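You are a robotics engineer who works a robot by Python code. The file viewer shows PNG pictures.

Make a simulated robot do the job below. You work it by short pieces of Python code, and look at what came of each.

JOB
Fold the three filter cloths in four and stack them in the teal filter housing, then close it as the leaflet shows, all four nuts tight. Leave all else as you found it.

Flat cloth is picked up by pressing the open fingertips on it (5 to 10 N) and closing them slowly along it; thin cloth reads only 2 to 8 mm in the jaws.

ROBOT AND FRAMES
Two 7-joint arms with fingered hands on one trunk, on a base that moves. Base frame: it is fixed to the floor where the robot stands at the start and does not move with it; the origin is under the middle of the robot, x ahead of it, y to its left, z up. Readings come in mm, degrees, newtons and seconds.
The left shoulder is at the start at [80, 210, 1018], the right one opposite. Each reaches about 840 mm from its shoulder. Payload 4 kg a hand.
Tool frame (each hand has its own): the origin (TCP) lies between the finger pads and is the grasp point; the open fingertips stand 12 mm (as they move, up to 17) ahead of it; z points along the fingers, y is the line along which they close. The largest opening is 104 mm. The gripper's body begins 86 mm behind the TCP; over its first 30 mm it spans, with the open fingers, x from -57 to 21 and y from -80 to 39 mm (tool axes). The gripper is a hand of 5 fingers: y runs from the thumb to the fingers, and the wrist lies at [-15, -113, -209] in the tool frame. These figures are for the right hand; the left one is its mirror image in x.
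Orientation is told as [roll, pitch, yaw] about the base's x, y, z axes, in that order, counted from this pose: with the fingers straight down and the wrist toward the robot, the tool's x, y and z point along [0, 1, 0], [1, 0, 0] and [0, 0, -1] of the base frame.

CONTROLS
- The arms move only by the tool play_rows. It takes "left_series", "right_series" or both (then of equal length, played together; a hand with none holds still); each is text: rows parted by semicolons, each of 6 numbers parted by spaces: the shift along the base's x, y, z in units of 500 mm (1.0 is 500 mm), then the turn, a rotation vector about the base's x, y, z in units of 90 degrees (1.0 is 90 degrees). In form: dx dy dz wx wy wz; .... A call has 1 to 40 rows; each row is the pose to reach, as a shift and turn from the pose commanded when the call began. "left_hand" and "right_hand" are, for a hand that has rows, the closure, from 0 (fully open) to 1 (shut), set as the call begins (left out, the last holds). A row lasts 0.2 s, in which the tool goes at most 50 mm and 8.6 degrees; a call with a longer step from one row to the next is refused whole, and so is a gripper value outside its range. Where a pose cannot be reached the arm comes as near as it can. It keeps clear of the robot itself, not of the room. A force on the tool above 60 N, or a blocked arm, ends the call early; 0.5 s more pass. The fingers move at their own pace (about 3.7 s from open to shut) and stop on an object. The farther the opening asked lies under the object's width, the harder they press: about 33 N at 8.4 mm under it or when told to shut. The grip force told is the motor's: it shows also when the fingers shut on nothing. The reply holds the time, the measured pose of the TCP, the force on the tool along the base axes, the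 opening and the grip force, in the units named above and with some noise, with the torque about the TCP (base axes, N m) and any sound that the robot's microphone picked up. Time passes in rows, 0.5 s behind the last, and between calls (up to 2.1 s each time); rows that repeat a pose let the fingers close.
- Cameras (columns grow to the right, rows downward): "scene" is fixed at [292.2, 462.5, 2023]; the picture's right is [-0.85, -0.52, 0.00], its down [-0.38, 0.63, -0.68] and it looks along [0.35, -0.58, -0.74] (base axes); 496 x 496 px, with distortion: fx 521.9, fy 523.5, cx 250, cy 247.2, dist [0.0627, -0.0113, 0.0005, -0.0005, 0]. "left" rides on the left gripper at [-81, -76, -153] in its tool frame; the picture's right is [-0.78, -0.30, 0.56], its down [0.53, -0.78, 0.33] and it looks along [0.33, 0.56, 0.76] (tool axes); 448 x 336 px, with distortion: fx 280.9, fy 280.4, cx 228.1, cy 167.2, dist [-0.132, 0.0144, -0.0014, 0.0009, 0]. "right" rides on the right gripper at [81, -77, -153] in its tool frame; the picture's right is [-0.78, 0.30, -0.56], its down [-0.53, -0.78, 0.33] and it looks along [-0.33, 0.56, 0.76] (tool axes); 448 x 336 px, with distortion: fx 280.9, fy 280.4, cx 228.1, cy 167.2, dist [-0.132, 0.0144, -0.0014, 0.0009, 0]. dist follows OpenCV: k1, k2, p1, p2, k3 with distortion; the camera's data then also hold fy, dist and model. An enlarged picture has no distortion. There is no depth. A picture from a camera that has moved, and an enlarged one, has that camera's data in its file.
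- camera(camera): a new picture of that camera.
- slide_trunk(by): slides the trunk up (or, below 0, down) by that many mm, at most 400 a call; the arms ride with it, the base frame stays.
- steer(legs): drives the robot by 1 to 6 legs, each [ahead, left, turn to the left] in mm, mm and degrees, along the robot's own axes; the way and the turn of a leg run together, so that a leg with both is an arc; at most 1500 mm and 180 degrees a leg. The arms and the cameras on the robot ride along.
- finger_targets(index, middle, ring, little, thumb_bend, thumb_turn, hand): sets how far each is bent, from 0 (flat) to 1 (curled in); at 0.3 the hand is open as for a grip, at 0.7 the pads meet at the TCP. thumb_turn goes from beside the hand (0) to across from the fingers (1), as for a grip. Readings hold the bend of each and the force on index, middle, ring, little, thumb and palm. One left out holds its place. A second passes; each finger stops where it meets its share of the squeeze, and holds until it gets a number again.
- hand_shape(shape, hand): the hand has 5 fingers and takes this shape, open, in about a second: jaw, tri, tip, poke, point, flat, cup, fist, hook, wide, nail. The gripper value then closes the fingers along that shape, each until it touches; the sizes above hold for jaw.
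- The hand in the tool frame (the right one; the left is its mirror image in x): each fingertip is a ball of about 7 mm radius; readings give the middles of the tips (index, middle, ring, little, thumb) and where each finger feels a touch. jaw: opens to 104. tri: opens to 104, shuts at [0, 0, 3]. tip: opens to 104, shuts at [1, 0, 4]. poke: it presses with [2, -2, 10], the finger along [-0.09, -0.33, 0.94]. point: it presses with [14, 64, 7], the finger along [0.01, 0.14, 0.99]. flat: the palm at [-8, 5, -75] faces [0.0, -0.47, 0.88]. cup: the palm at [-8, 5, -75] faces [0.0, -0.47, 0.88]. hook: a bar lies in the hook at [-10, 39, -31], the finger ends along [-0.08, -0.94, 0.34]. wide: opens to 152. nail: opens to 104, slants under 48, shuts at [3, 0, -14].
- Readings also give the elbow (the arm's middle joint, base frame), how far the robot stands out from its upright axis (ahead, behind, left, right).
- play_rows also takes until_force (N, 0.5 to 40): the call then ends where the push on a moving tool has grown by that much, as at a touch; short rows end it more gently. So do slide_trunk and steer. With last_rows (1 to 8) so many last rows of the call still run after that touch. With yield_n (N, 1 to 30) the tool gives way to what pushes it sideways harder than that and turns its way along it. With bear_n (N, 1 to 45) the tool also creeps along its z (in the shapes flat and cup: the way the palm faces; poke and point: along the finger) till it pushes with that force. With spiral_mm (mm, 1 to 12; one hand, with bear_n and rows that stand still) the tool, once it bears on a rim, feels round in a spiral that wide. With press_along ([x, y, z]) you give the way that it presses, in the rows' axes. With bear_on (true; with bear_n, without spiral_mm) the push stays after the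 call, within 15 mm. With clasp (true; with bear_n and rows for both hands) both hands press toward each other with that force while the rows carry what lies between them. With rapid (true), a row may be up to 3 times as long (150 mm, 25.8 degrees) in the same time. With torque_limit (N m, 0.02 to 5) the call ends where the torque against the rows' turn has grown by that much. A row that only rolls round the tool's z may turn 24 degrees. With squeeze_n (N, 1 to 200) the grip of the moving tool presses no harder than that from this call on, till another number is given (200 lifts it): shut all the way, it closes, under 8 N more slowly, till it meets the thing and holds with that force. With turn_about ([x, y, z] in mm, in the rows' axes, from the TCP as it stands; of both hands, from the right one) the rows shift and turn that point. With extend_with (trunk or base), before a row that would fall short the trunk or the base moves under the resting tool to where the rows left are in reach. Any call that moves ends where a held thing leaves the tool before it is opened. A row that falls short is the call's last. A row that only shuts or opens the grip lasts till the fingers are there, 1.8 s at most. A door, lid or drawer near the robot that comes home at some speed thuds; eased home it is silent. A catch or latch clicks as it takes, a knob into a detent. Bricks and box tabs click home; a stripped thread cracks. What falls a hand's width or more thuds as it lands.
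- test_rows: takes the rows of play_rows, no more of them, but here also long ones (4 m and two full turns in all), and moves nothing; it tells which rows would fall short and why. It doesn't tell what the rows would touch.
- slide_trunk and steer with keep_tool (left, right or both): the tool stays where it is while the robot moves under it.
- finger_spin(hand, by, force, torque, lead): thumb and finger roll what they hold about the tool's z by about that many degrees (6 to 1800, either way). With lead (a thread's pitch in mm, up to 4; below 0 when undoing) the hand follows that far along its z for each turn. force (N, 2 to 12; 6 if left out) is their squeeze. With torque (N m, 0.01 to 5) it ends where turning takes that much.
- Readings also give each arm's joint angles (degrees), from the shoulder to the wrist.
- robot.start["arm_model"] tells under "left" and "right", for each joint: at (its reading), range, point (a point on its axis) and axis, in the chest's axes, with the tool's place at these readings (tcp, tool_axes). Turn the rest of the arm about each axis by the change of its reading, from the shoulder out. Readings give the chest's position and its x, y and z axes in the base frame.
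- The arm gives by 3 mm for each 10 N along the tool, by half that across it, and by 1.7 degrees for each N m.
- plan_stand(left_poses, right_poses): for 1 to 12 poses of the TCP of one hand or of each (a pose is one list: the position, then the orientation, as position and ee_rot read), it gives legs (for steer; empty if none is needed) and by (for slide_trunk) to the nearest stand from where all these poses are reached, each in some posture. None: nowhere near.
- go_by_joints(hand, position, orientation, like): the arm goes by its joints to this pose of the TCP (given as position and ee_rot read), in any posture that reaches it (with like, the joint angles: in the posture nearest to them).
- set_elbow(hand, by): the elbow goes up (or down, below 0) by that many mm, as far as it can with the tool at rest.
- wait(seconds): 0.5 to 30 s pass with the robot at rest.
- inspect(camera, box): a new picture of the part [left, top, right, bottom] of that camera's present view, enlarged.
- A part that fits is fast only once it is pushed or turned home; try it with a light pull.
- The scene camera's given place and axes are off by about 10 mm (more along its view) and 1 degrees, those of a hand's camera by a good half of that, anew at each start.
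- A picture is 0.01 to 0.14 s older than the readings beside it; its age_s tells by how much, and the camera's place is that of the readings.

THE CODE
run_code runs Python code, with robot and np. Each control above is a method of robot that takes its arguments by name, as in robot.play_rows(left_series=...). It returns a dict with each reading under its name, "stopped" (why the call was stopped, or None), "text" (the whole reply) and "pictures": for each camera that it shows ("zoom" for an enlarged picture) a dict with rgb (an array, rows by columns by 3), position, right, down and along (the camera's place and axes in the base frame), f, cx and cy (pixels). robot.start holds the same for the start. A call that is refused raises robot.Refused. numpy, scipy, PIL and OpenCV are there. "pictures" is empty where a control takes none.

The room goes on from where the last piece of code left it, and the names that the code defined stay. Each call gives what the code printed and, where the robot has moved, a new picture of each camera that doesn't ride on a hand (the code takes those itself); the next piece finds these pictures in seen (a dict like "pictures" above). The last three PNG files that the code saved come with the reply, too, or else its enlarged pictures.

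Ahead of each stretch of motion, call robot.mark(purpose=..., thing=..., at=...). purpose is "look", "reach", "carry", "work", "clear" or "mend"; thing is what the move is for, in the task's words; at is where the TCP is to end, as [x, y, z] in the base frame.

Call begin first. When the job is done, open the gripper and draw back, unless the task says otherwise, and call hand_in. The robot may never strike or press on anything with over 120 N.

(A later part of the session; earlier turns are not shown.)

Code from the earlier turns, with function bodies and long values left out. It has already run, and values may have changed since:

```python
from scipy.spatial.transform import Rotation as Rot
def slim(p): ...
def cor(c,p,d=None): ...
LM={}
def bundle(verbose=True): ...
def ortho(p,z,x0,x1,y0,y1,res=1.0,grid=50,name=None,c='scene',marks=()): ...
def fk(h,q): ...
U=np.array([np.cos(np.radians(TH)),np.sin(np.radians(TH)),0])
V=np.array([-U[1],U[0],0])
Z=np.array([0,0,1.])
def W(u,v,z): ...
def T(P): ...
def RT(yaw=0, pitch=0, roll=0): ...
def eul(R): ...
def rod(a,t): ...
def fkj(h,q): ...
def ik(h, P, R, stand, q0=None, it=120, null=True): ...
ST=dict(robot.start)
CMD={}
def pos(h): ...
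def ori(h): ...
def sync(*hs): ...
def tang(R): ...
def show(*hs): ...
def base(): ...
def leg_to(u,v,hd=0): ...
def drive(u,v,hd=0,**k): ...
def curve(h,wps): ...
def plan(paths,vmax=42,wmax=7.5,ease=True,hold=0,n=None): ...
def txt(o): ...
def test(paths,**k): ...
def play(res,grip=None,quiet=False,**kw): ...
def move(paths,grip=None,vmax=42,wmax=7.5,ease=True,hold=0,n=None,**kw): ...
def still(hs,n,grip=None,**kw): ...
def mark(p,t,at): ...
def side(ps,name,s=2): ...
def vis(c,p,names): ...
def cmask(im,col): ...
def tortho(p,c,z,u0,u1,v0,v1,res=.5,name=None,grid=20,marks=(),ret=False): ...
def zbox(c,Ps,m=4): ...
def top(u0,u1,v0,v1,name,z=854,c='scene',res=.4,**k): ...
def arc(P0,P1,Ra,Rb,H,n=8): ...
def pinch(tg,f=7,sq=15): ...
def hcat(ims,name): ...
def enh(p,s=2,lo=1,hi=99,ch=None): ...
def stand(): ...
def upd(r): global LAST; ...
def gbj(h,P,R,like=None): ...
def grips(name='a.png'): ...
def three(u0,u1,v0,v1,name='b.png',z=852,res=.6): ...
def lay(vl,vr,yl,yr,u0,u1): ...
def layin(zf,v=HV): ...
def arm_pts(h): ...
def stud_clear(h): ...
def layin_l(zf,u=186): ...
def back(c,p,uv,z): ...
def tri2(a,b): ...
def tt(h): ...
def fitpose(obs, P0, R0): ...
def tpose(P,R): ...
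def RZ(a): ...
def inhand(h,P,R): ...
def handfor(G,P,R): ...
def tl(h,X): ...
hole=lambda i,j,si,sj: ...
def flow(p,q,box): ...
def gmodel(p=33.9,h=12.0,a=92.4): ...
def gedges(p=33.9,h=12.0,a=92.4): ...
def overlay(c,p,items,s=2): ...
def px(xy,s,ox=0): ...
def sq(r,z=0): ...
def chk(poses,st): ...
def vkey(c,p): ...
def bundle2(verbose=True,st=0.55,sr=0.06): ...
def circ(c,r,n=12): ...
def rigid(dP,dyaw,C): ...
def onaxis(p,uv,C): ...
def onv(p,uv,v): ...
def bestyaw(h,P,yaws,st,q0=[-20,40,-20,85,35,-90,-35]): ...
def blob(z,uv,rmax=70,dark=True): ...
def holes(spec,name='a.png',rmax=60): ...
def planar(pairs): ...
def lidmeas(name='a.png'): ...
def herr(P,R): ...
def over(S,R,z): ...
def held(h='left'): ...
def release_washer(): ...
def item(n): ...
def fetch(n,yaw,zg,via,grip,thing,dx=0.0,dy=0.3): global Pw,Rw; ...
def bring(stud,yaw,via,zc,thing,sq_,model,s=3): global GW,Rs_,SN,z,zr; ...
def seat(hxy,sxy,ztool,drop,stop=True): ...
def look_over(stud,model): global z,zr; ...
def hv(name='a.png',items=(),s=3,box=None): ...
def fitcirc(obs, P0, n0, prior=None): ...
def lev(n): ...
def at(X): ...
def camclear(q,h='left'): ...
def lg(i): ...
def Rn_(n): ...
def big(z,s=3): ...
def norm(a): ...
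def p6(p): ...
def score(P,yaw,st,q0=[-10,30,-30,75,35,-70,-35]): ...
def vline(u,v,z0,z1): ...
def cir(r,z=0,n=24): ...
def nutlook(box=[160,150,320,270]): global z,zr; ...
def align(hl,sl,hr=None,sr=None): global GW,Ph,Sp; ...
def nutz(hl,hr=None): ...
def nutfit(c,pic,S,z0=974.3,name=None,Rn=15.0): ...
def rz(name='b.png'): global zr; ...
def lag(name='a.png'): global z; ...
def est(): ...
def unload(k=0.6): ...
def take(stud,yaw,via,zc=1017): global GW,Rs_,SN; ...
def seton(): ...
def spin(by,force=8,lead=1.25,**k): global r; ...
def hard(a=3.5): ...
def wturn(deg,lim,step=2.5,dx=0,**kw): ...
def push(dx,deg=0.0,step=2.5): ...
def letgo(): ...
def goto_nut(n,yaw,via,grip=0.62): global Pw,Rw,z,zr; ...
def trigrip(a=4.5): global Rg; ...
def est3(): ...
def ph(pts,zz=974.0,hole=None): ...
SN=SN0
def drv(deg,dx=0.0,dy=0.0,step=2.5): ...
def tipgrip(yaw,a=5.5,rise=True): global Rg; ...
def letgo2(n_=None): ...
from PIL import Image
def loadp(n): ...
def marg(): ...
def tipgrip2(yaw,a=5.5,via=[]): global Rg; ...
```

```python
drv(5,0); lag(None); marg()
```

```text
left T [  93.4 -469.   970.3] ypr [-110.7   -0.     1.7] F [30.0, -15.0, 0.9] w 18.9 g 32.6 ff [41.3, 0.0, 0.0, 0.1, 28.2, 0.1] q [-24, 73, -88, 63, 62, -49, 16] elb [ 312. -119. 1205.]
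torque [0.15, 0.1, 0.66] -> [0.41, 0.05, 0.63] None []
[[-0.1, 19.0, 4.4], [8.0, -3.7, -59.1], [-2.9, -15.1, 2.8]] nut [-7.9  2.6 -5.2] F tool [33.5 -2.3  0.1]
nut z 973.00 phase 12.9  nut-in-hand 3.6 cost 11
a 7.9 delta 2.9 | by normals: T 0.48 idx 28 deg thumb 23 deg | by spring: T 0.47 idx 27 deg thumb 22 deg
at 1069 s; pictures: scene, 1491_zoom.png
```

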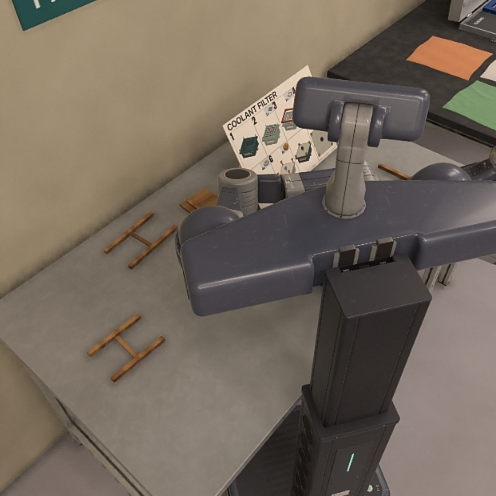

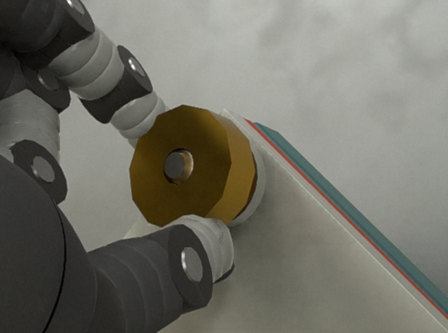

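```python
drv(6,0); lag(None); marg()
```

```text
left T [  94.  -469.4  970.4] ypr [-116.8    0.3    1.6] F [28.0, -18.5, -0.3] w 19.1 g 32.8 ff [43.5, 0.0, 0.1, 0.0, 27.5, 0.0] q [-24, 72, -86, 62, 67, -48, 5] elb [ 315. -117. 1202.]
torque [0.41, 0.05, 0.63] -> [0.31, -0.14, 0.71] None []
[[-0.7, 19.9, 4.2], [8.0, -3.7, -59.1], [-2.9, -15.1, 2.8]] nut [-8.3  3.4 -5.1] F tool [33.5 -1.8  1.2]
nut z 972.82 phase 9.2  nut-in-hand 6.0 cost 14
a 8.3 delta 2.9 | by normals: T 0.59 idx 30 deg thumb 30 deg | by spring: T 0.48 idx 28 deg thumb 22 deg
at 1070 s; pictures: scene, 1494_zoom.png
```

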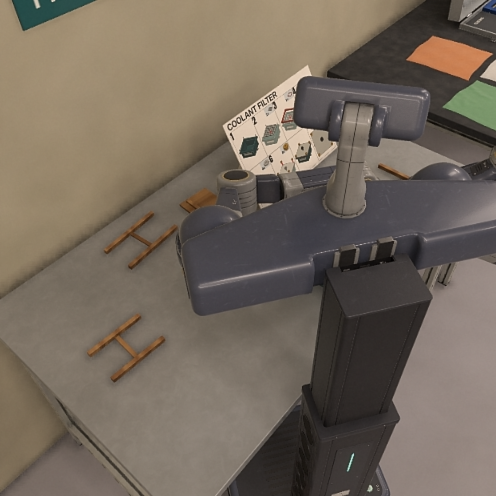

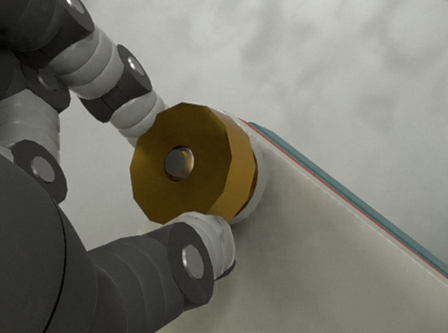

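```python
drv(6,0); lag(None); marg()
```

```text
>> stopped in row 3 (left hand): the held thing left the tool; the commanded pose is now the measured one ['stopped in row 3 (left hand): the held thing left the tool; the commanded pose is now the measured one']
left T [  67.  -458.2  973.4] ypr [-125.2    0.4   -0.2] F [1.0, -1.2, 0.1] w 0.0 g 8.2 ff [0.0, 0.1, 0.1, 0.0, 0.0, 0.1] q [-25, 72, -85, 60, 77, -48, -8] elb [ 310. -119. 1201.]
torque [0.31, -0.14, 0.71] -> [0.3, 0.22, -0.15] stopped in row 3 (left hand): the held thing left the tool; the commanded pose is now the measured one []
[[-0.4, 7.4, 5.9], [9.2, -4.2, -47.1], [-0.8, -4.2, 3.4]] nut [20.6 -1.7 -2. ] F tool [ 1.6  0.1 -0.1]
nut z 972.75 phase 8.0  nut-in-hand 13.2 cost 66
a -20.6 delta 0.8 | by normals: T 0.01 idx 90 deg thumb -90 deg | by spring: T 0.03 idx -132 deg thumb 90 deg
at 1072 s; pictures: scene, 1497_zoom.png
```

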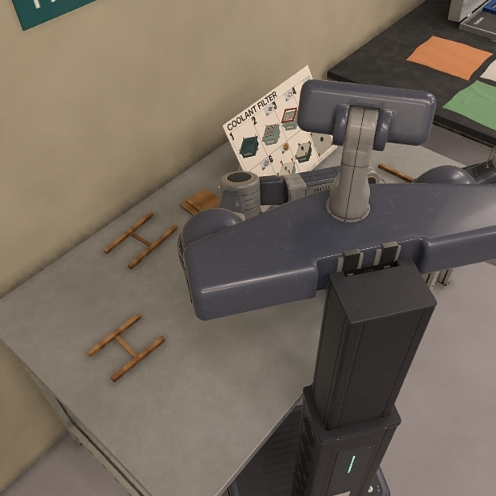

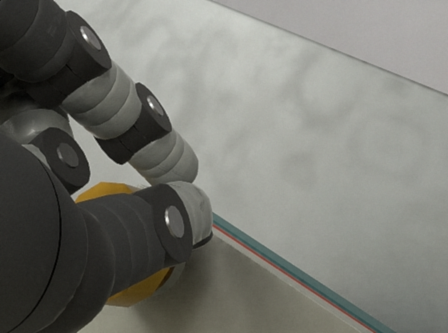

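```python
sync('left'); P0,R0=CMD['left']
R1=RT(-100,0,0); P1=LM[SN]+U*8+Z*35
mark('clear','nut',P1)
move({'left':[(P0+Z*18,R0),(P1,R1)]},grip=0.6,vmax=14,wmax=8,hold=1,squeeze_n=7)
lag()
Image.open('leaf.png').save('b.png')
```

```text
left T [  93.3 -469.  1010.3] ypr [-100.     0.1    0. ] F [0.0, -1.4, -0.4] w 38.4 g 0.0 ff [0.1, 0.0, 0.0, 0.0, 0.0, 0.0] q [-24, 78, -88, 67, 59, -54, 32] elb [ 318. -123. 1230.]
nut z 973.55 phase 8.0  nut-in-hand 18.0 cost 4
at 1074 s; pictures: scene, a.png, b.png
```

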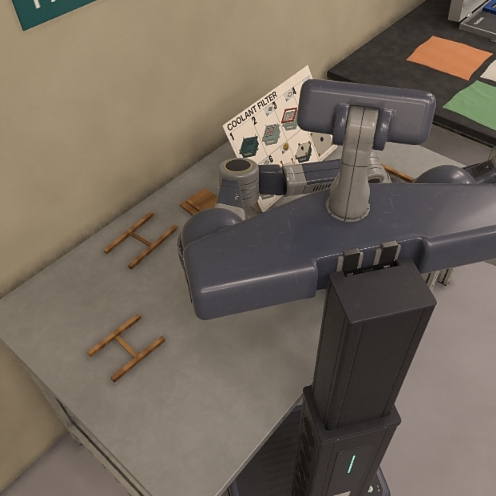

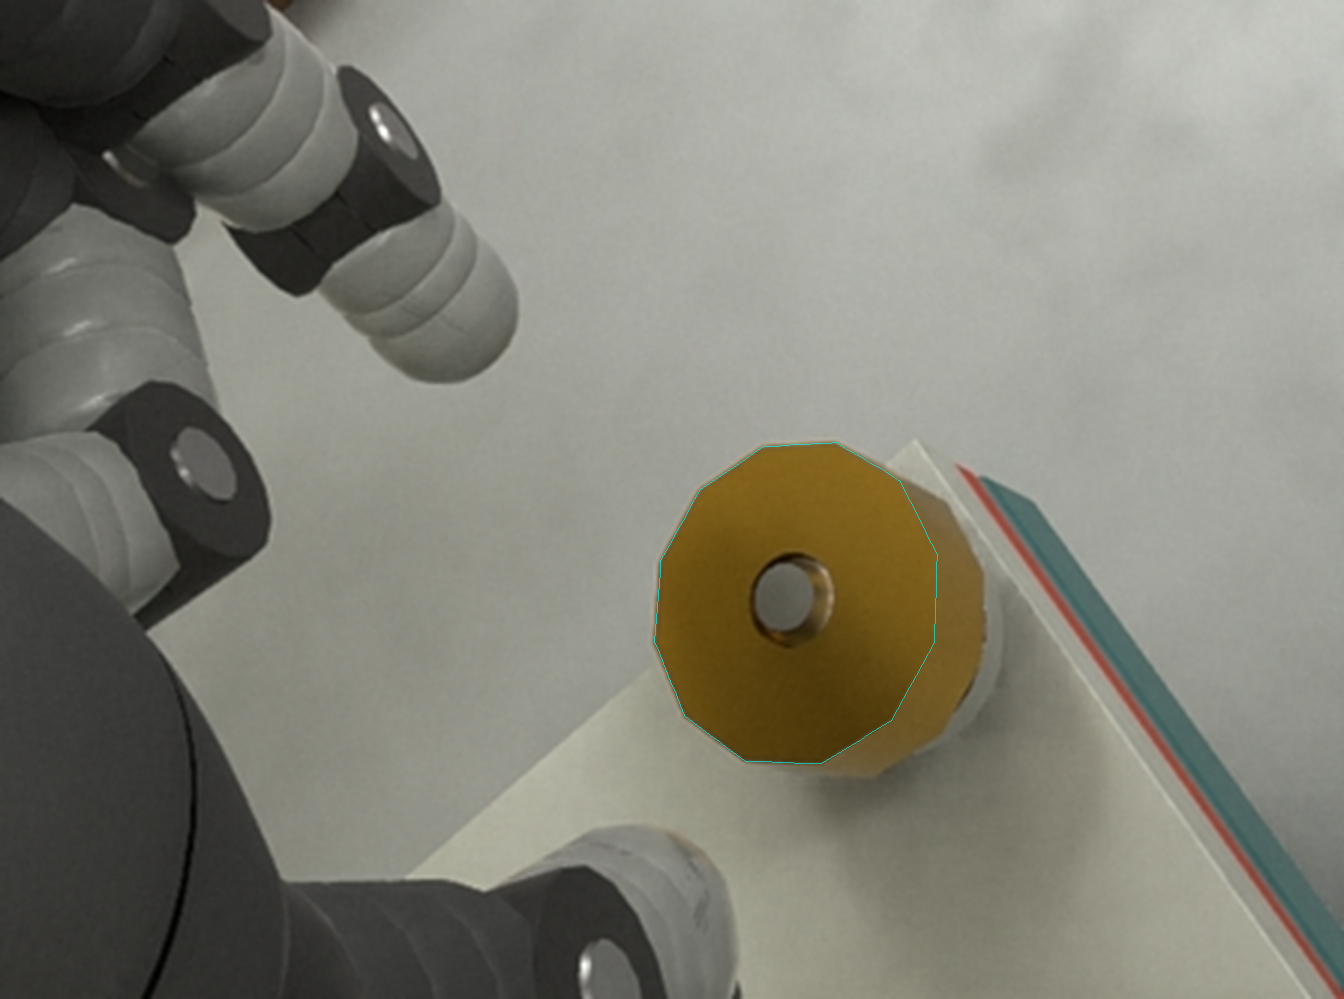

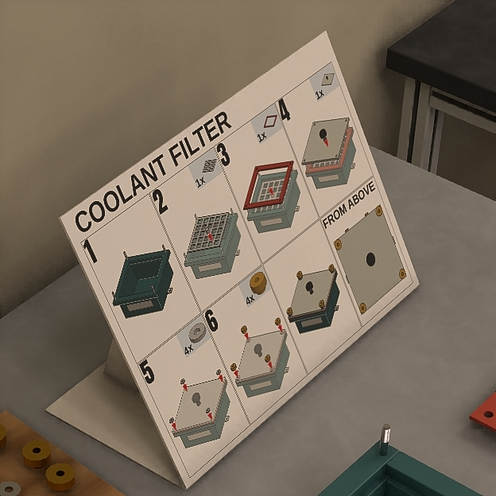

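```python
SN='s_fr'; sync('left')
Rg=RT(-58,0,0); Pg=LM[SN]-Rg@np.array([-5.5,0.8,0]); Pg[2]=970.8
mark('reach','nut',Pg)
via=[(W(200,-467,1014),RT(-78,0,0)),(Pg+Z*30,Rg)]
test({'left':via+[(Pg,Rg)]},vmax=30)
move({'left':via},grip=0.6,vmax=34,hold=0)
lag()
```

```text
10 rows: every row is in reach
left fingertips at the last pose, as now bent (base frame): [[731.0, -621.0, 966.0], [727.0, -588.0, 1017.0], [741.0, -579.0, 1026.0], [751.0, -573.0, 1032.0], [709.0, -568.0, 967.0]]
left T [ 297.5 -463.2 1001. ] ypr [-58.   -0.3  -0.1] F [-0.2, -1.3, 1.2] w 38.4 g 0.0 ff [0.0, 0.0, 0.1, 0.0, 0.0, 0.0] q [-11, 78, -89, 63, 48, -64, 60] elb [ 367.  -80. 1231.]
nut z 974.76 phase 13.3  nut-in-hand 11.3 cost 8
at 1076 s; pictures: scene, a.png
```

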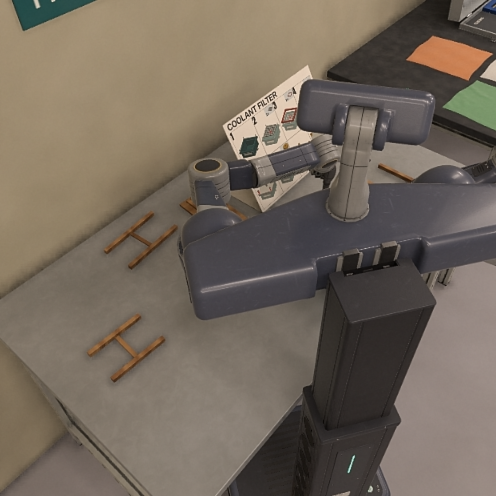

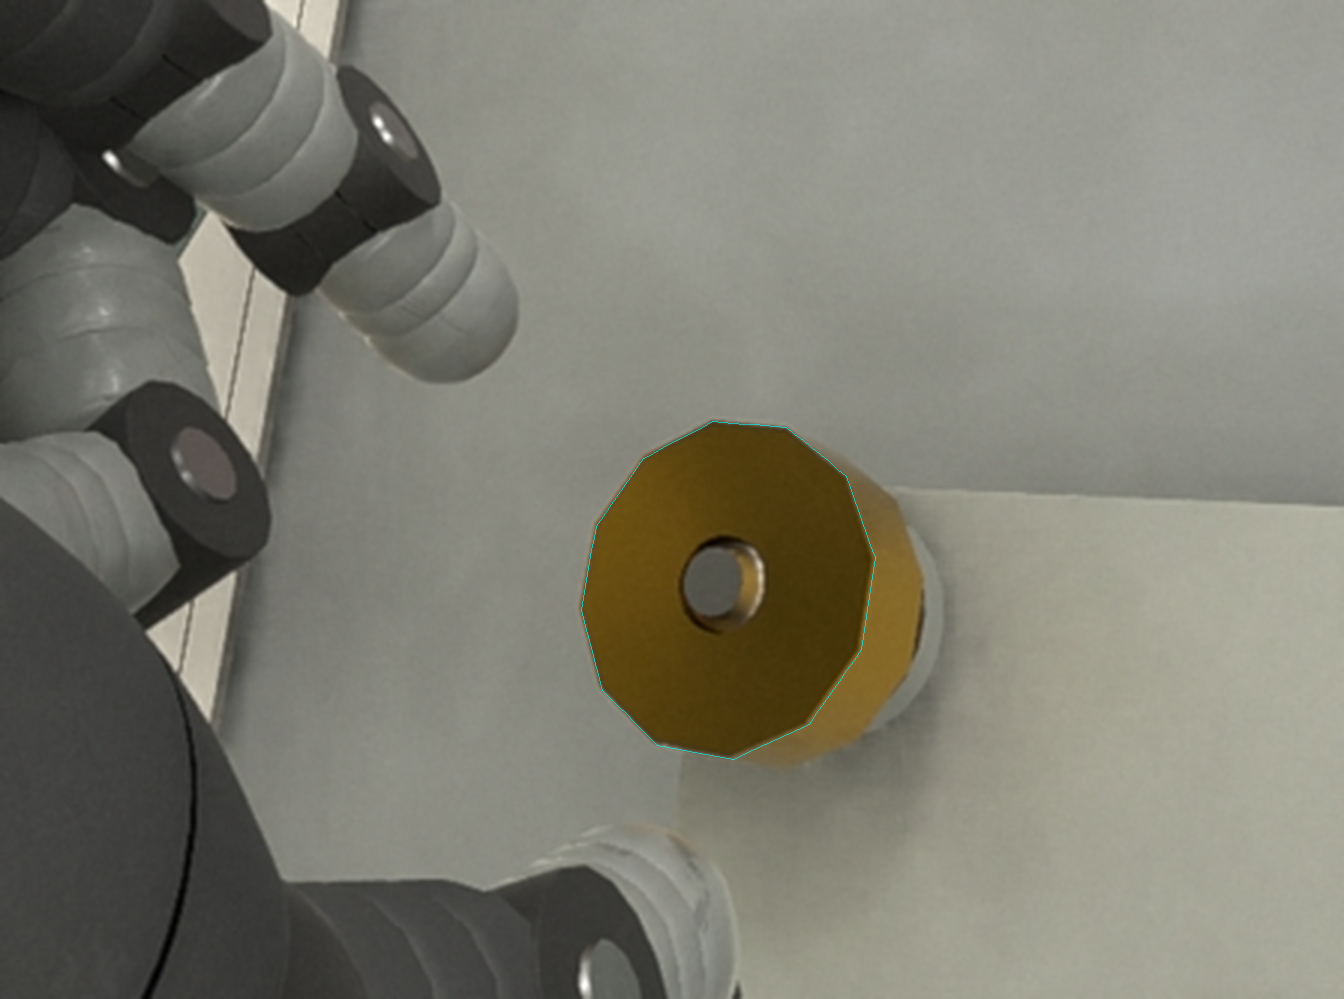

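```python
mark('work','nut',Pg)
tipgrip2(-58); marg()
drv(8,-6); lag(None); marg()
drv(6,-5); still(['left'],1,squeeze_n=200,quiet=True); lag(None); marg()
```

```text
open 38.4 nut [-5.9  0.7 -4.3]
left T [ 301.6 -463.2  970.3] ypr [-57.9   0.2   0.3] F [5.2, -2.7, 0.8] w 16.3 g 24.1 ff [22.2, 0.0, 0.0, 0.1, 19.4, 0.0] q [-12, 75, -91, 61, 45, -60, 61] elb [ 363.  -79. 1219.]
[[-0.4, 15.0, 4.8], [4.0, -15.0, 2.2]] [[-1.1, 11.6, 3.9], None, None, None, [0.1, -11.1, 2.2]] nut [-9.3 -0.9 -5. ]
nut z 974.49 phase 20.3  nut-in-hand 18.2 cost 13
a 9.3 delta -4.0 | by normals: T -0.04 idx -32 deg thumb 30 deg | by spring: T -0.02 idx -31 deg thumb 32 deg
left T [ 302.3 -463.4  970.4] ypr [-65.4  -0.    0.8] F [11.9, 1.6, 1.7] w 16.3 g 23.5 ff [22.7, 0.0, 0.0, 0.0, 20.9, 0.0] q [-10, 75, -91, 61, 48, -57, 52] elb [ 367.  -73. 1217.]
torque [0.14, 0.03, 0.03] -> [0.17, -0.06, 0.12] None []
[[-0.4, 15.0, 4.8], [9.7, -2.1, -57.3], [0.5, -14.9, 2.4]] nut [-9.8 -0.1 -5. ] F tool [11.9  1.5 -1.5]
nut z 974.06 phase 21.5  nut-in-hand 26.9 cost 16
a 9.8 delta -0.5 | by normals: T 0.01 idx -17 deg thumb 20 deg | by spring: T 0.14 idx -9 deg thumb 34 deg
left T [ 301.5 -464.7  970.3] ypr [-70.9  -0.    1.2] F [17.4, 2.3, 1.0] w 16.3 g 23.9 ff [25.2, 0.0, 0.0, 0.0, 20.8, 0.0] q [-10, 75, -90, 61, 50, -54, 44] elb [ 370.  -71. 1216.]
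torque [0.17, -0.06, 0.12] -> [0.2, 0.05, 0.3] None []
[[-0.4, 15.0, 4.8], [9.7, -2.1, -57.3], [1.2, -14.4, 1.3]] nut [-8.6 -0.2 -5.2] F tool [17.6  0.5 -0.6]
nut z 974.10 phase 16.0  nut-in-hand 26.8 cost 18
a 8.8 delta -4.4 | by normals: T 0.11 idx -12 deg thumb 27 deg | by spring: T 0.23 idx -7 deg thumb 36 deg
at 1082 s; pictures: scene, 1508_zoom.png, 1510_zoom.png, 1513_zoom.png
```

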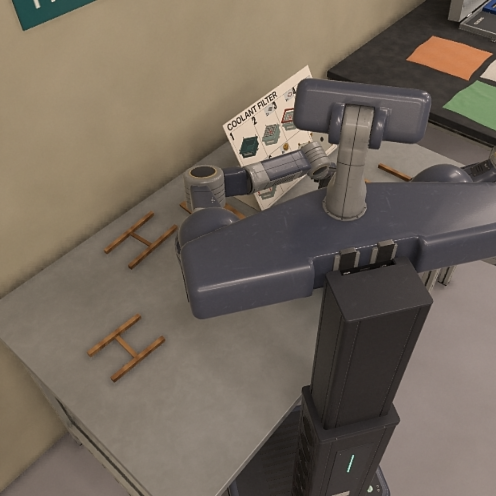

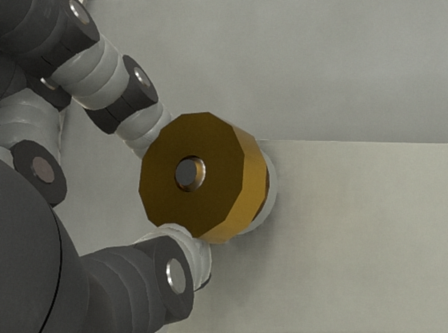

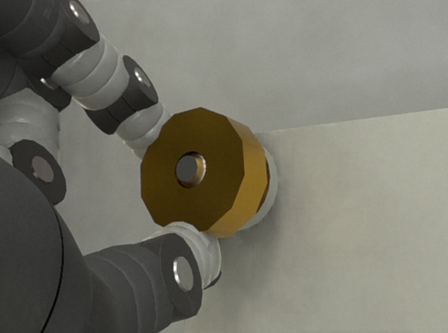

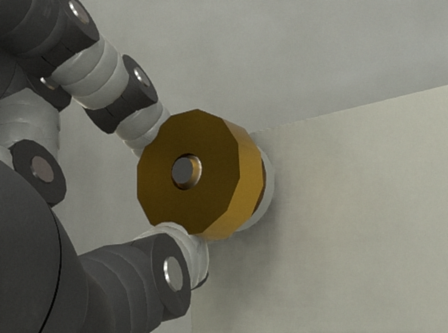

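```python
drv(10,-2); lag(None); marg()
```

```text
left T [ 301.8 -465.4  970. ] ypr [-80.4  -0.    0.8] F [19.4, -2.2, 0.8] w 15.1 g 33.2 ff [31.3, 0.0, 0.1, 0.0, 25.4, 0.1] q [-8, 75, -90, 60, 58, -49, 30] elb [ 377.  -63. 1217.]
torque [0.15, 0.08, 0.31] -> [0.24, -0.14, 0.38] None []
[[-0.4, 15.0, 4.8], [9.7, -2.1, -57.3], [3.7, -12.5, 1.7]] nut [-8.7  0.5 -5.4] F tool [19.4  2.1 -0.5]
nut z 973.38 phase 6.9  nut-in-hand 27.3 cost 16
a 8.7 delta -3.7 | by normals: T 0.12 idx -9 deg thumb 27 deg | by spring: T 0.22 idx -5 deg thumb 36 deg
at 1083 s; pictures: scene, 1516_zoom.png
```

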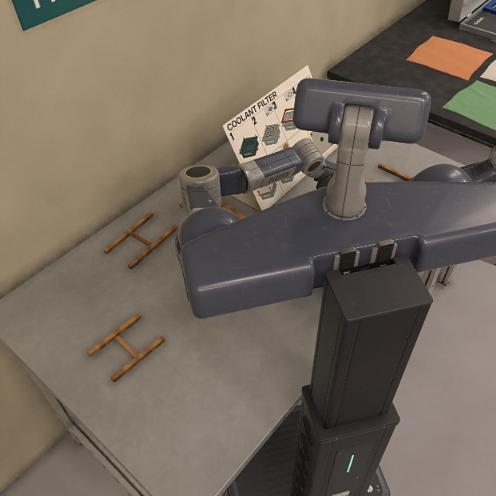

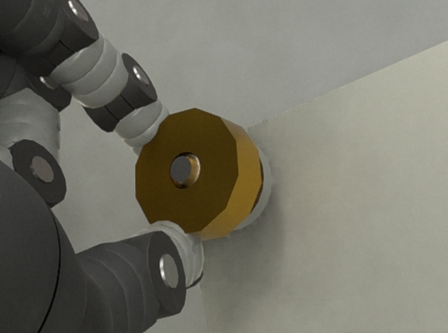

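```python
drv(12,-2); lag(None); marg()
```

```text
left T [ 302.8 -465.6  970.2] ypr [-92.2  -0.1   1.2] F [23.5, -7.9, -0.4] w 15.4 g 33.4 ff [33.3, 0.0, 0.0, 0.0, 24.7, 0.0] q [-6, 74, -88, 58, 68, -47, 10] elb [ 379.  -58. 1212.]
torque [0.24, -0.14, 0.38] -> [0.18, 0.1, 0.44] None []
[[-0.6, 17.5, 3.6], [9.7, -2.1, -57.3], [3.6, -13.0, 1.5]] nut [-9.3  2.1 -5.3] F tool [24.6  2.8  0.9]
nut z 972.94 phase 1.5  nut-in-hand 3.7 cost 15
a 9.3 delta -3.6 | by normals: T 0.17 idx 1 deg thumb 24 deg | by spring: T 0.26 idx 3 deg thumb 33 deg
at 1084 s; pictures: scene, 1519_zoom.png
```

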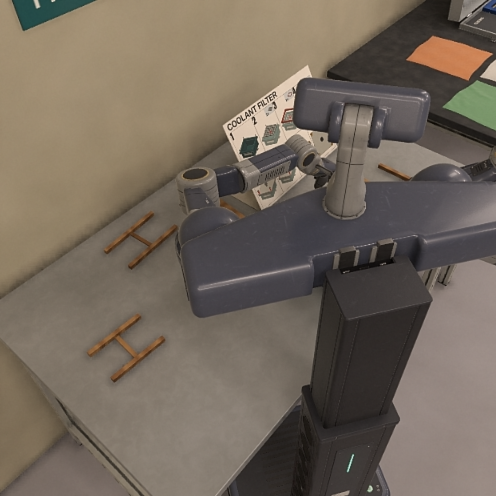

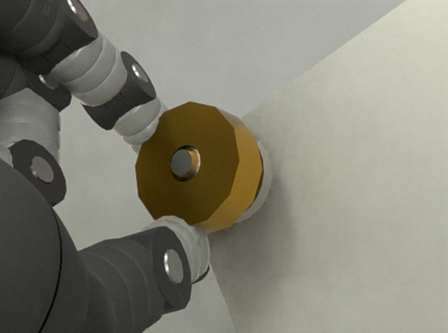

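```python
drv(9,-4); lag(None); marg()
```

```text
left T [ 302.3 -465.2  970.1] ypr [-1.01e+02 -1.00e-01  1.20e+00] F [28.9, -12.2, 0.7] w 16.2 g 33.3 ff [36.1, 0.0, 0.0, 0.0, 26.1, 0.0] q [-6, 73, -85, 55, 76, -48, -7] elb [ 378.  -56. 1205.]
torque [0.18, 0.1, 0.44] -> [0.6, 0.22, 0.43] None []
[[-0.2, 18.7, 4.4], [9.7, -2.1, -57.3], [3.2, -12.3, 1.0]] nut [-8.4  3.8 -5.4] F tool [31.4  1.1 -0. ]
nut z 972.62 phase 26.6  nut-in-hand 7.6 cost 16
a 8.4 delta -3.2 | by normals: T 0.25 idx 12 deg thumb 20 deg | by spring: T 0.35 idx 13 deg thumb 29 deg
at 1086 s; pictures: scene, 1522_zoom.png
```

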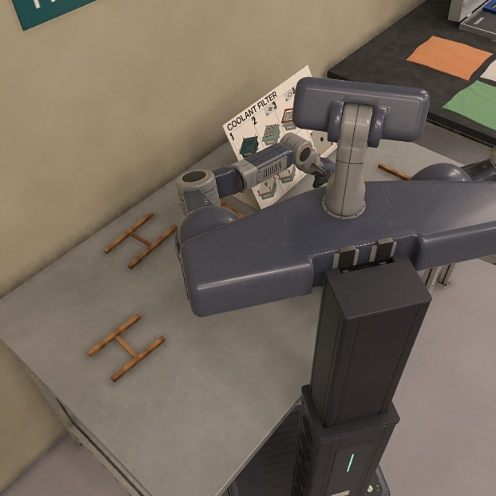

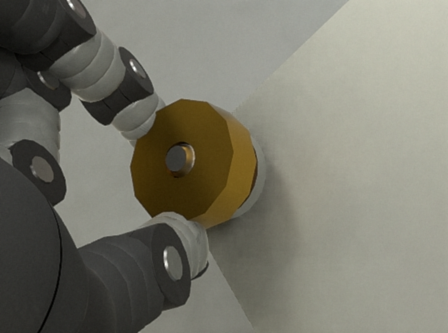

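```python
drv(9,-2); lag(None); marg()
```

```text
left T [ 304.  -467.8  969.7] ypr [-109.6    0.2    1.5] F [31.0, -22.5, 0.4] w 16.5 g 32.8 ff [32.6, 0.0, 0.1, 0.1, 21.1, 0.0] q [-7, 73, -82, 52, 83, -49, -22] elb [ 376.  -58. 1203.]
torque [0.6, 0.22, 0.43] -> [0.18, 0.16, 0.45] None []
[[-0.6, 18.2, 4.4], [9.7, -2.1, -57.3], [8.8, -2.7, -1.9]] nut [-10.2   3.3  -5.8] F tool [38.   4.4  0.6]
nut z 972.42 phase 24.8  nut-in-hand 14.4 cost 27
a 10.2 delta -8.8 | by normals: T 0.29 idx 10 deg thumb 34 deg | by spring: T 0.50 idx 0 deg thumb 59 deg
at 1087 s; pictures: scene, 1525_zoom.png
```

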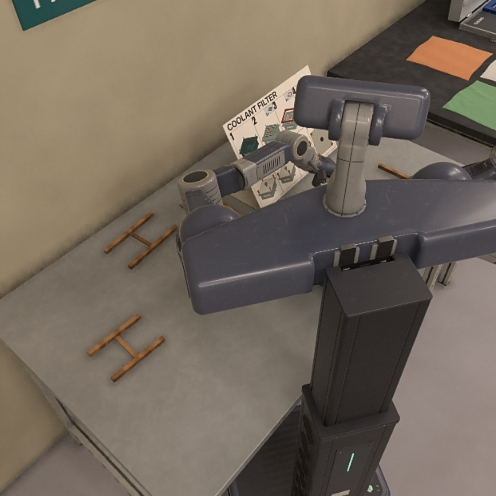

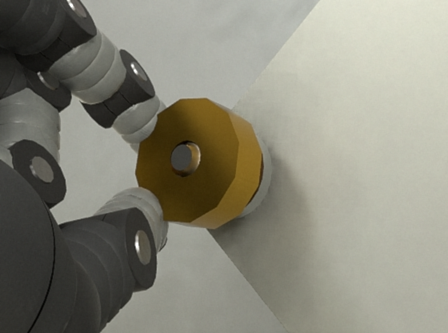

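```python
def unload():
    d=(pos('left')-CMD['left'][0])*[1,1,0]*0.9; n=max(1,int(np.ceil(np.linalg.norm(d)/9)))
    play({'left':np.array([np.concatenate([d*(i+1)/n,[0,0,0]]) for i in range(n)])},squeeze_n=12,quiet=True)
def regrip(yaw,a=5.5):
    global Rg
    unload(); P0,R0=CMD['left']; y0=tang(R0)[0]; e0=(P0-LM[SN])@R0
    Rg=RT(yaw,0,0); n=int(np.ceil(abs(yaw-y0)/8)); rows=[np.zeros(6)]*3
    for t in np.linspace(1/n,1,n):
        R=RT(y0+(yaw-y0)*t,0,0); e=(1-t)*e0[:2]+t*np.array([a,-0.8]); P=LM[SN]+R@np.array([e[0],e[1],0]); P[2]=970.8
        rows.append(np.concatenate([P-P0,Rot.from_matrix(R@R0.T).as_rotvec(degrees=True)]))
    play({'left':np.array(rows)},grip=0.58,squeeze_n=7,quiet=True); print('open',ST['left_gripper_width'],'nut',tl('left',LM[SN]),ST['stopped']); lag(None)
    sync('left'); Pg=LM[SN]-Rg@np.array([-a,0.8,0]); Pg[2]=970.8
    if np.linalg.norm((pos('left')-Pg))>1.5: move({'left':[(Pg,Rg)]},n=1,ease=False,quiet=True)
def pinch():
    still(['left'],5,grip=1.0,squeeze_n=24); print(tt('left')[[0,4]].tolist(),'nut',tl('left',LM[SN])); lag(None); marg()
regrip(-58,5.0)
```

```text
open 44.1 nut [-4.9  1.1 -4.9] None
nut z 974.56 phase 24.6  nut-in-hand 22.3 cost 11
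at 1092 s; pictures: scene, 1529_zoom.png
```

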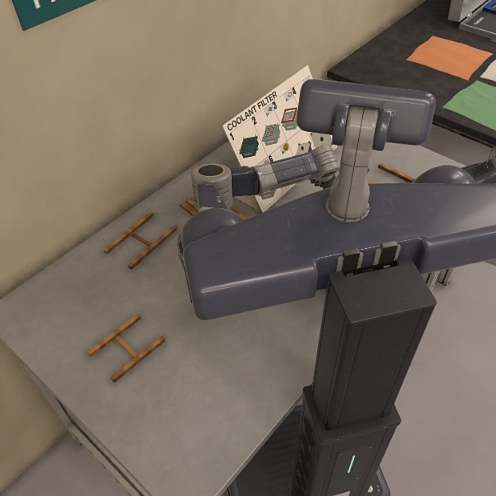

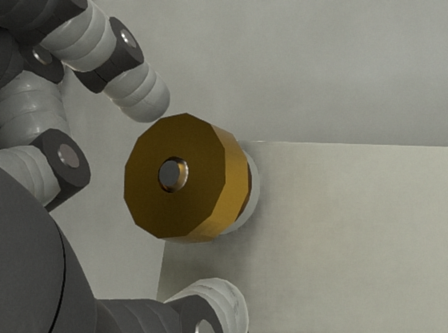

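```python
pinch()
drv(9,-6); lag(None); marg()
```

```text
left T [ 297.7 -464.   970.3] ypr [-57.8  -0.1   0.1] F [1.5, -2.6, 0.3] w 23.6 g 10.4 ff [8.9, 0.0, 0.0, 0.1, 8.5, 0.1] q [-12, 75, -91, 61, 45, -61, 61] elb [ 362.  -81. 1218.]
[[-0.7, 19.6, 4.2], [-0.4, -17.0, 2.5]] nut [-5.6  0.5 -5. ]
nut z 974.48 phase 25.0  nut-in-hand 22.8 cost 11
a 5.6 delta 0.4 | by normals: T -0.14 idx -38 deg thumb -17 deg | by spring: T 0.01 idx -10 deg thumb 19 deg
left T [ 293.  -467.1  970.2] ypr [-66.6  -0.2   0.3] F [3.8, -0.6, -0.1] w 20.8 g 24.0 ff [22.7, 0.1, 0.0, 0.1, 22.2, 0.0] q [-11, 75, -91, 61, 49, -56, 51] elb [ 367.  -76. 1220.]
torque [0.49, -0.14, 0.21] -> [0.06, 0.24, -0.02] None []
[[-0.7, 19.6, 4.2], [7.5, -3.1, -59.0], [2.3, -17.1, 1.7]] nut [ 0.2  0.3 -5.1] F tool [3.6 1.5 0.1]
nut z 974.26 phase 27.2  nut-in-hand 3.8 cost 15
a -0.2 delta -2.3 | by normals: T -0.27 idx -20 deg thumb -25 deg | by spring: T 0.03 idx 5 deg thumb 0 deg
at 1096 s; pictures: scene, 1532_zoom.png, 1534_zoom.png
```

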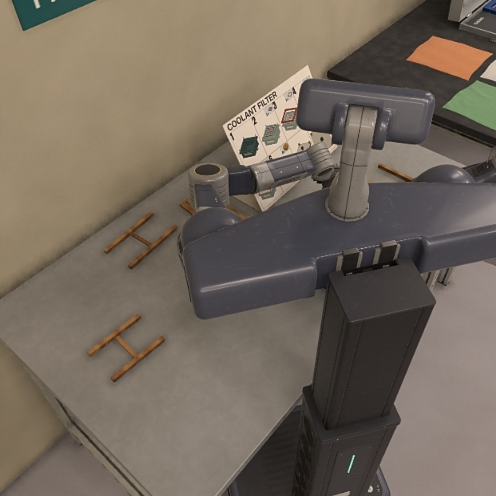

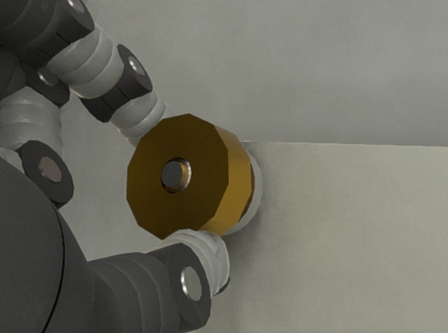

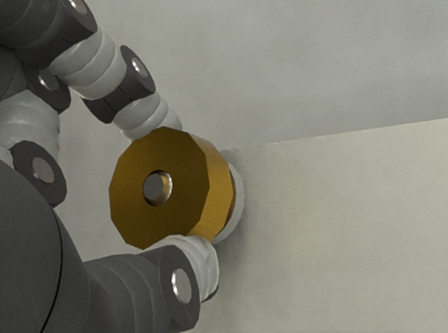

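```python
sync('left'); P0,R0=CMD['left']; Rg=RT(tang(R0)[0],0,0); Pg=LM[SN]-Rg@np.array([-6.3,0.8,0]); Pg[2]=970.8
d=Pg-P0
play({'left':np.array([np.concatenate([d*t,[0,0,0]]) for t in (0,0,0.5,1)])},grip=0.68,quiet=True); print(ST['left_gripper_width'],tl('left',LM[SN]))
pinch()
```

```text
33.8 [-5.   1.3 -4.6]
left T [ 301.2 -462.4  970.5] ypr [-66.2  -0.3   0.4] F [3.6, -0.6, -0.5] w 21.0 g 23.9 ff [20.8, 0.0, 0.1, 0.0, 20.5, 0.0] q [-10, 75, -91, 61, 49, -56, 51] elb [ 370.  -72. 1219.]
[[-0.5, 18.4, 2.8], [-1.8, -15.8, 2.3]] nut [-9.3  1.4 -4.8]
nut z 973.99 phase 26.4  nut-in-hand 2.6 cost 16
a 9.3 delta 1.8 | by normals: T -0.04 idx -25 deg thumb 18 deg | by spring: T 0.06 idx -15 deg thumb 28 deg
at 1100 s; pictures: scene, 1538_zoom.png
```

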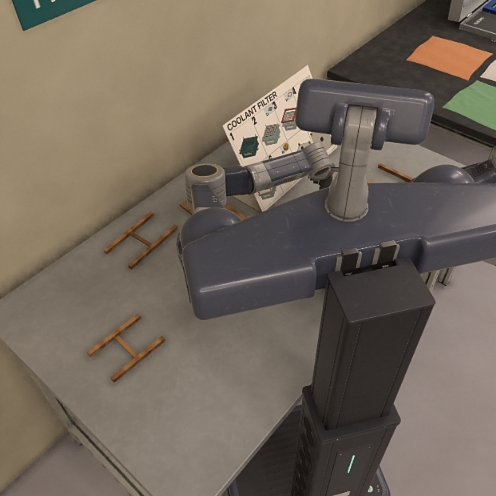

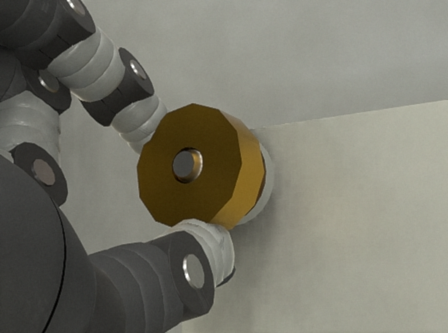

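```python
drv(8,-10); still(['left'],1,squeeze_n=200,quiet=True); lag(None); marg()
drv(4,-6); lag(None); marg()
```

```text
left T [ 301.  -463.4  970.6] ypr [-73.3  -0.1   0.9] F [16.1, 3.7, 0.6] w 20.7 g 23.6 ff [29.3, 0.0, 0.0, 0.0, 22.4, 0.1] q [-9, 75, -90, 61, 53, -53, 41] elb [ 373.  -68. 1217.]
torque [0.41, -0.07, 0.45] -> [0.3, 0.16, 0.22] None []
[[0.0, 18.6, 4.3], [8.6, -3.4, -58.8], [-1.8, -15.8, 2.3]] nut [-8.5  1.6 -4.8] F tool [16.4 -1.7 -0.3]
nut z 973.75 phase 22.3  nut-in-hand 5.6 cost 15
a 8.6 delta 1.8 | by normals: T 0.22 idx 5 deg thumb 23 deg | by spring: T 0.24 idx 5 deg thumb 25 deg
left T [ 301.3 -462.9  970.4] ypr [-77.1  -0.5   1.1] F [23.8, 3.9, 1.1] w 19.9 g 33.0 ff [37.9, 0.0, 0.1, 0.1, 30.2, 0.0] q [-8, 75, -90, 61, 55, -52, 36] elb [ 374.  -66. 1217.]
torque [0.32, 0.12, 0.25] -> [0.14, 0.11, 0.41] None []
[[0.2, 18.8, 4.1], [8.6, -3.4, -58.8], [-3.6, -14.5, 2.7]] nut [-8.7  2.6 -5.1] F tool [24.  -2.6 -0.6]
nut z 973.68 phase 20.3  nut-in-hand 7.4 cost 13
a 8.7 delta 3.6 | by normals: T 0.27 idx 12 deg thumb 19 deg | by spring: T 0.34 idx 14 deg thumb 24 deg
at 1102 s; pictures: scene, 1542_zoom.png, 1544_zoom.png
```

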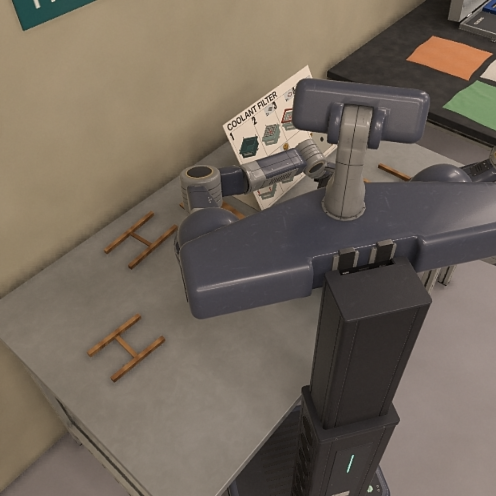

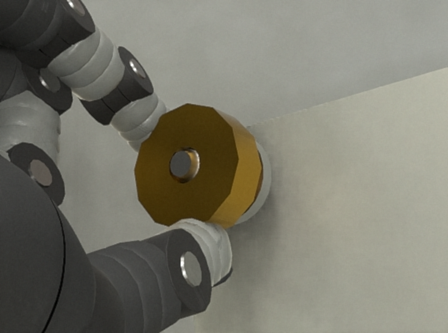

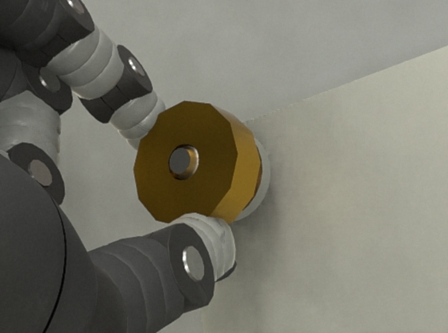

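```python
drv(6,-4); lag(None); marg()
```

```text
left T [ 302.1 -462.8  970.4] ypr [-82.7  -0.1   1.2] F [27.7, 1.6, 0.8] w 20.2 g 32.5 ff [42.0, 0.0, 0.1, 0.1, 29.8, 0.0] q [-7, 75, -91, 60, 60, -49, 28] elb [ 378.  -62. 1219.]
torque [0.14, 0.11, 0.41] -> [0.22, -0.11, 0.71] None []
[[0.2, 18.8, 4.1], [8.6, -3.4, -58.8], [-3.5, -14.6, 2.5]] nut [-9.2  3.4 -5.1] F tool [27.6 -2.8 -0.2]
nut z 973.44 phase 19.0  nut-in-hand 11.7 cost 14
a 9.2 delta 3.5 | by normals: T 0.37 idx 15 deg thumb 25 deg | by spring: T 0.36 idx 15 deg thumb 24 deg
at 1103 s; pictures: scene, 1547_zoom.png
```

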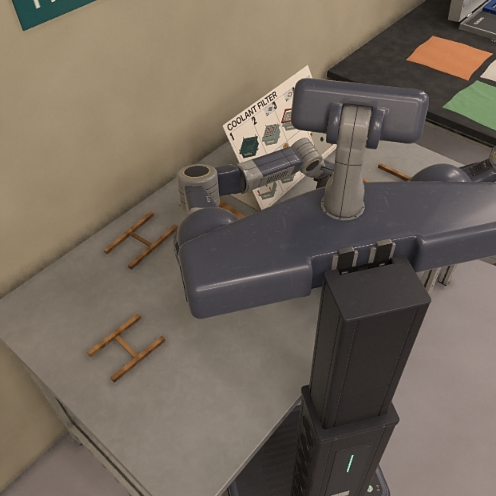

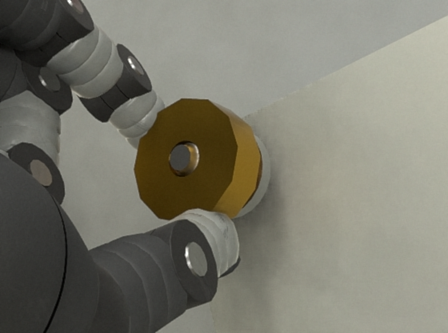

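```python
drv(3,-5); lag(None); marg()
```

```text
>> stopped in row 2 (left hand): the held thing left the tool; the commanded pose is now the measured one ['stopped in row 2 (left hand): the held thing left the tool; the commanded pose is now the measured one']
left T [ 273.1 -467.   971.1] ypr [-87.9  -0.2   0.2] F [-0.5, -0.9, -0.6] w 0.0 g 3.5 ff [0.0, 0.1, 0.1, 0.1, 0.2, 0.0] q [-8, 75, -90, 60, 63, -48, 22] elb [ 373.  -66. 1215.]
torque [0.22, -0.11, 0.71] -> [0.41, 0.11, 0.15] stopped in row 2 (left hand): the held thing left the tool; the commanded pose is now the measured one []
[[-0.9, 9.1, 5.2], [9.8, -3.7, -47.4], [0.5, -5.3, 2.5]] nut [20.2  1.1 -4.1] F tool [-0.4  1.   0.6]
nut z 969.75 phase 24.0  nut-in-hand 21.9 cost 68
a -20.2 delta -0.5 | by normals: T 0.02 idx 90 deg thumb 77 deg | by spring: T 0.01 idx 54 deg thumb -85 deg
at 1105 s; pictures: scene, 1550_zoom.png
```

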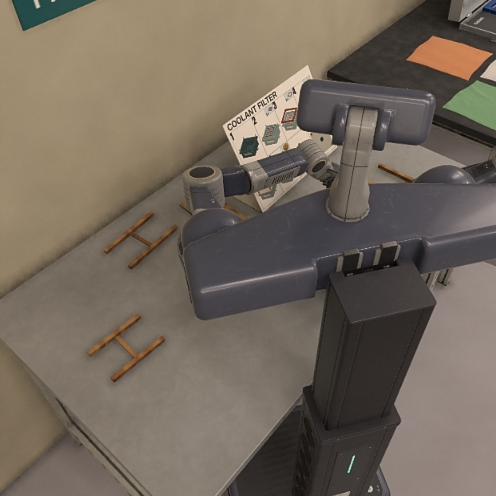

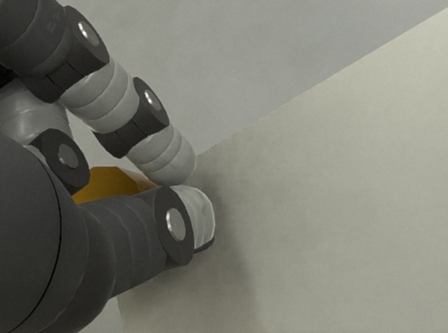

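```python
def marg2(nih):
    tp=tt('left'); S=tl('left',LM[SN])[:2]; Fh=(np.array(ST['left_force'])@ori('left'))[:2]; ff=ST['left_finger forces']
    out=[]; N=[]; C=[]
    for i in (0,4):
        r_=tp[i][:2]-S; b=np.degrees(np.arctan2(r_[0],r_[1]))%360; bn=nih+15+30*np.round((b-nih-15)/30); off=b-bn
        n=np.array([np.sin(np.radians(bn)),np.cos(np.radians(bn))]); t=np.array([n[1],-n[0]]); N.append((bn,off,n)); C.append(14.5*n+np.clip(r_@t,-3.9,3.9)*t)
    sx=-1.1*tp[4][0]; nb=N[1][2]; fb=np.array([sx,(ff[4]+sx*nb[0])/-nb[1]]); fa=-Fh-fb
    ang=lambda f,bn:(np.degrees(np.arctan2(-f[0],-f[1]))-bn+180)%360-180
    print('a %.1f delta %.1f Fx %.0f | T %.2f | index flat %.0f off %.0f fric %.0f | thumb flat %.0f off %.0f fric %.0f'%(-S[0],-tp[4][0],Fh[0],(C[0][0]*fa[1]-C[0][1]*fa[0]+C[1][0]*fb[1]-C[1][1]*fb[0])/1000,N[0][0],N[0][1],ang(fa,N[0][0]),N[1][0],N[1][1],ang(fb,N[1][0])))
sync('left'); P0,R0=CMD['left']
R1=RT(-85,0,0); P1=LM['s_fr']+np.array(-U*14+V*8)+Z*32
mark('clear','nut',P1)
move({'left':[(P0+Z*18,R0),(P1,R1)]},grip=0.62,vmax=16,wmax=8,squeeze_n=7)
lag()
Rg=RT(-78,0,0); Pg=LM['s_nl']-Rg@np.array([-4.5,0.8,0]); Pg[2]=970.8
via=[(W(235,-410,1030),RT(-83,0,0)),(W(140,-315,1030),RT(-80,0,0)),(Pg+Z*28,Rg)]
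test({'left':via+[(Pg,Rg)]},vmax=34)
```

```text
left T [ 279.9 -459.  1007.4] ypr [-85.2   0.1  -0.2] F [-0.1, -3.2, -1.1] w 38.7 g 0.0 ff [0.1, 0.0, 0.0, 0.0, 0.0, 0.0] q [-6, 78, -88, 65, 63, -52, 26] elb [ 385.  -57. 1230.]
nut z 973.56 phase 19.0  nut-in-hand 14.2 cost 2
11 rows: every row is in reach
left fingertips at the last pose, as now bent (base frame): [[550.0, -384.0, 966.0], [558.0, -353.0, 1017.0], [574.0, -349.0, 1026.0], [585.0, -347.0, 1032.0], [548.0, -329.0, 967.0]]
at 1106 s; pictures: scene, a.png
```

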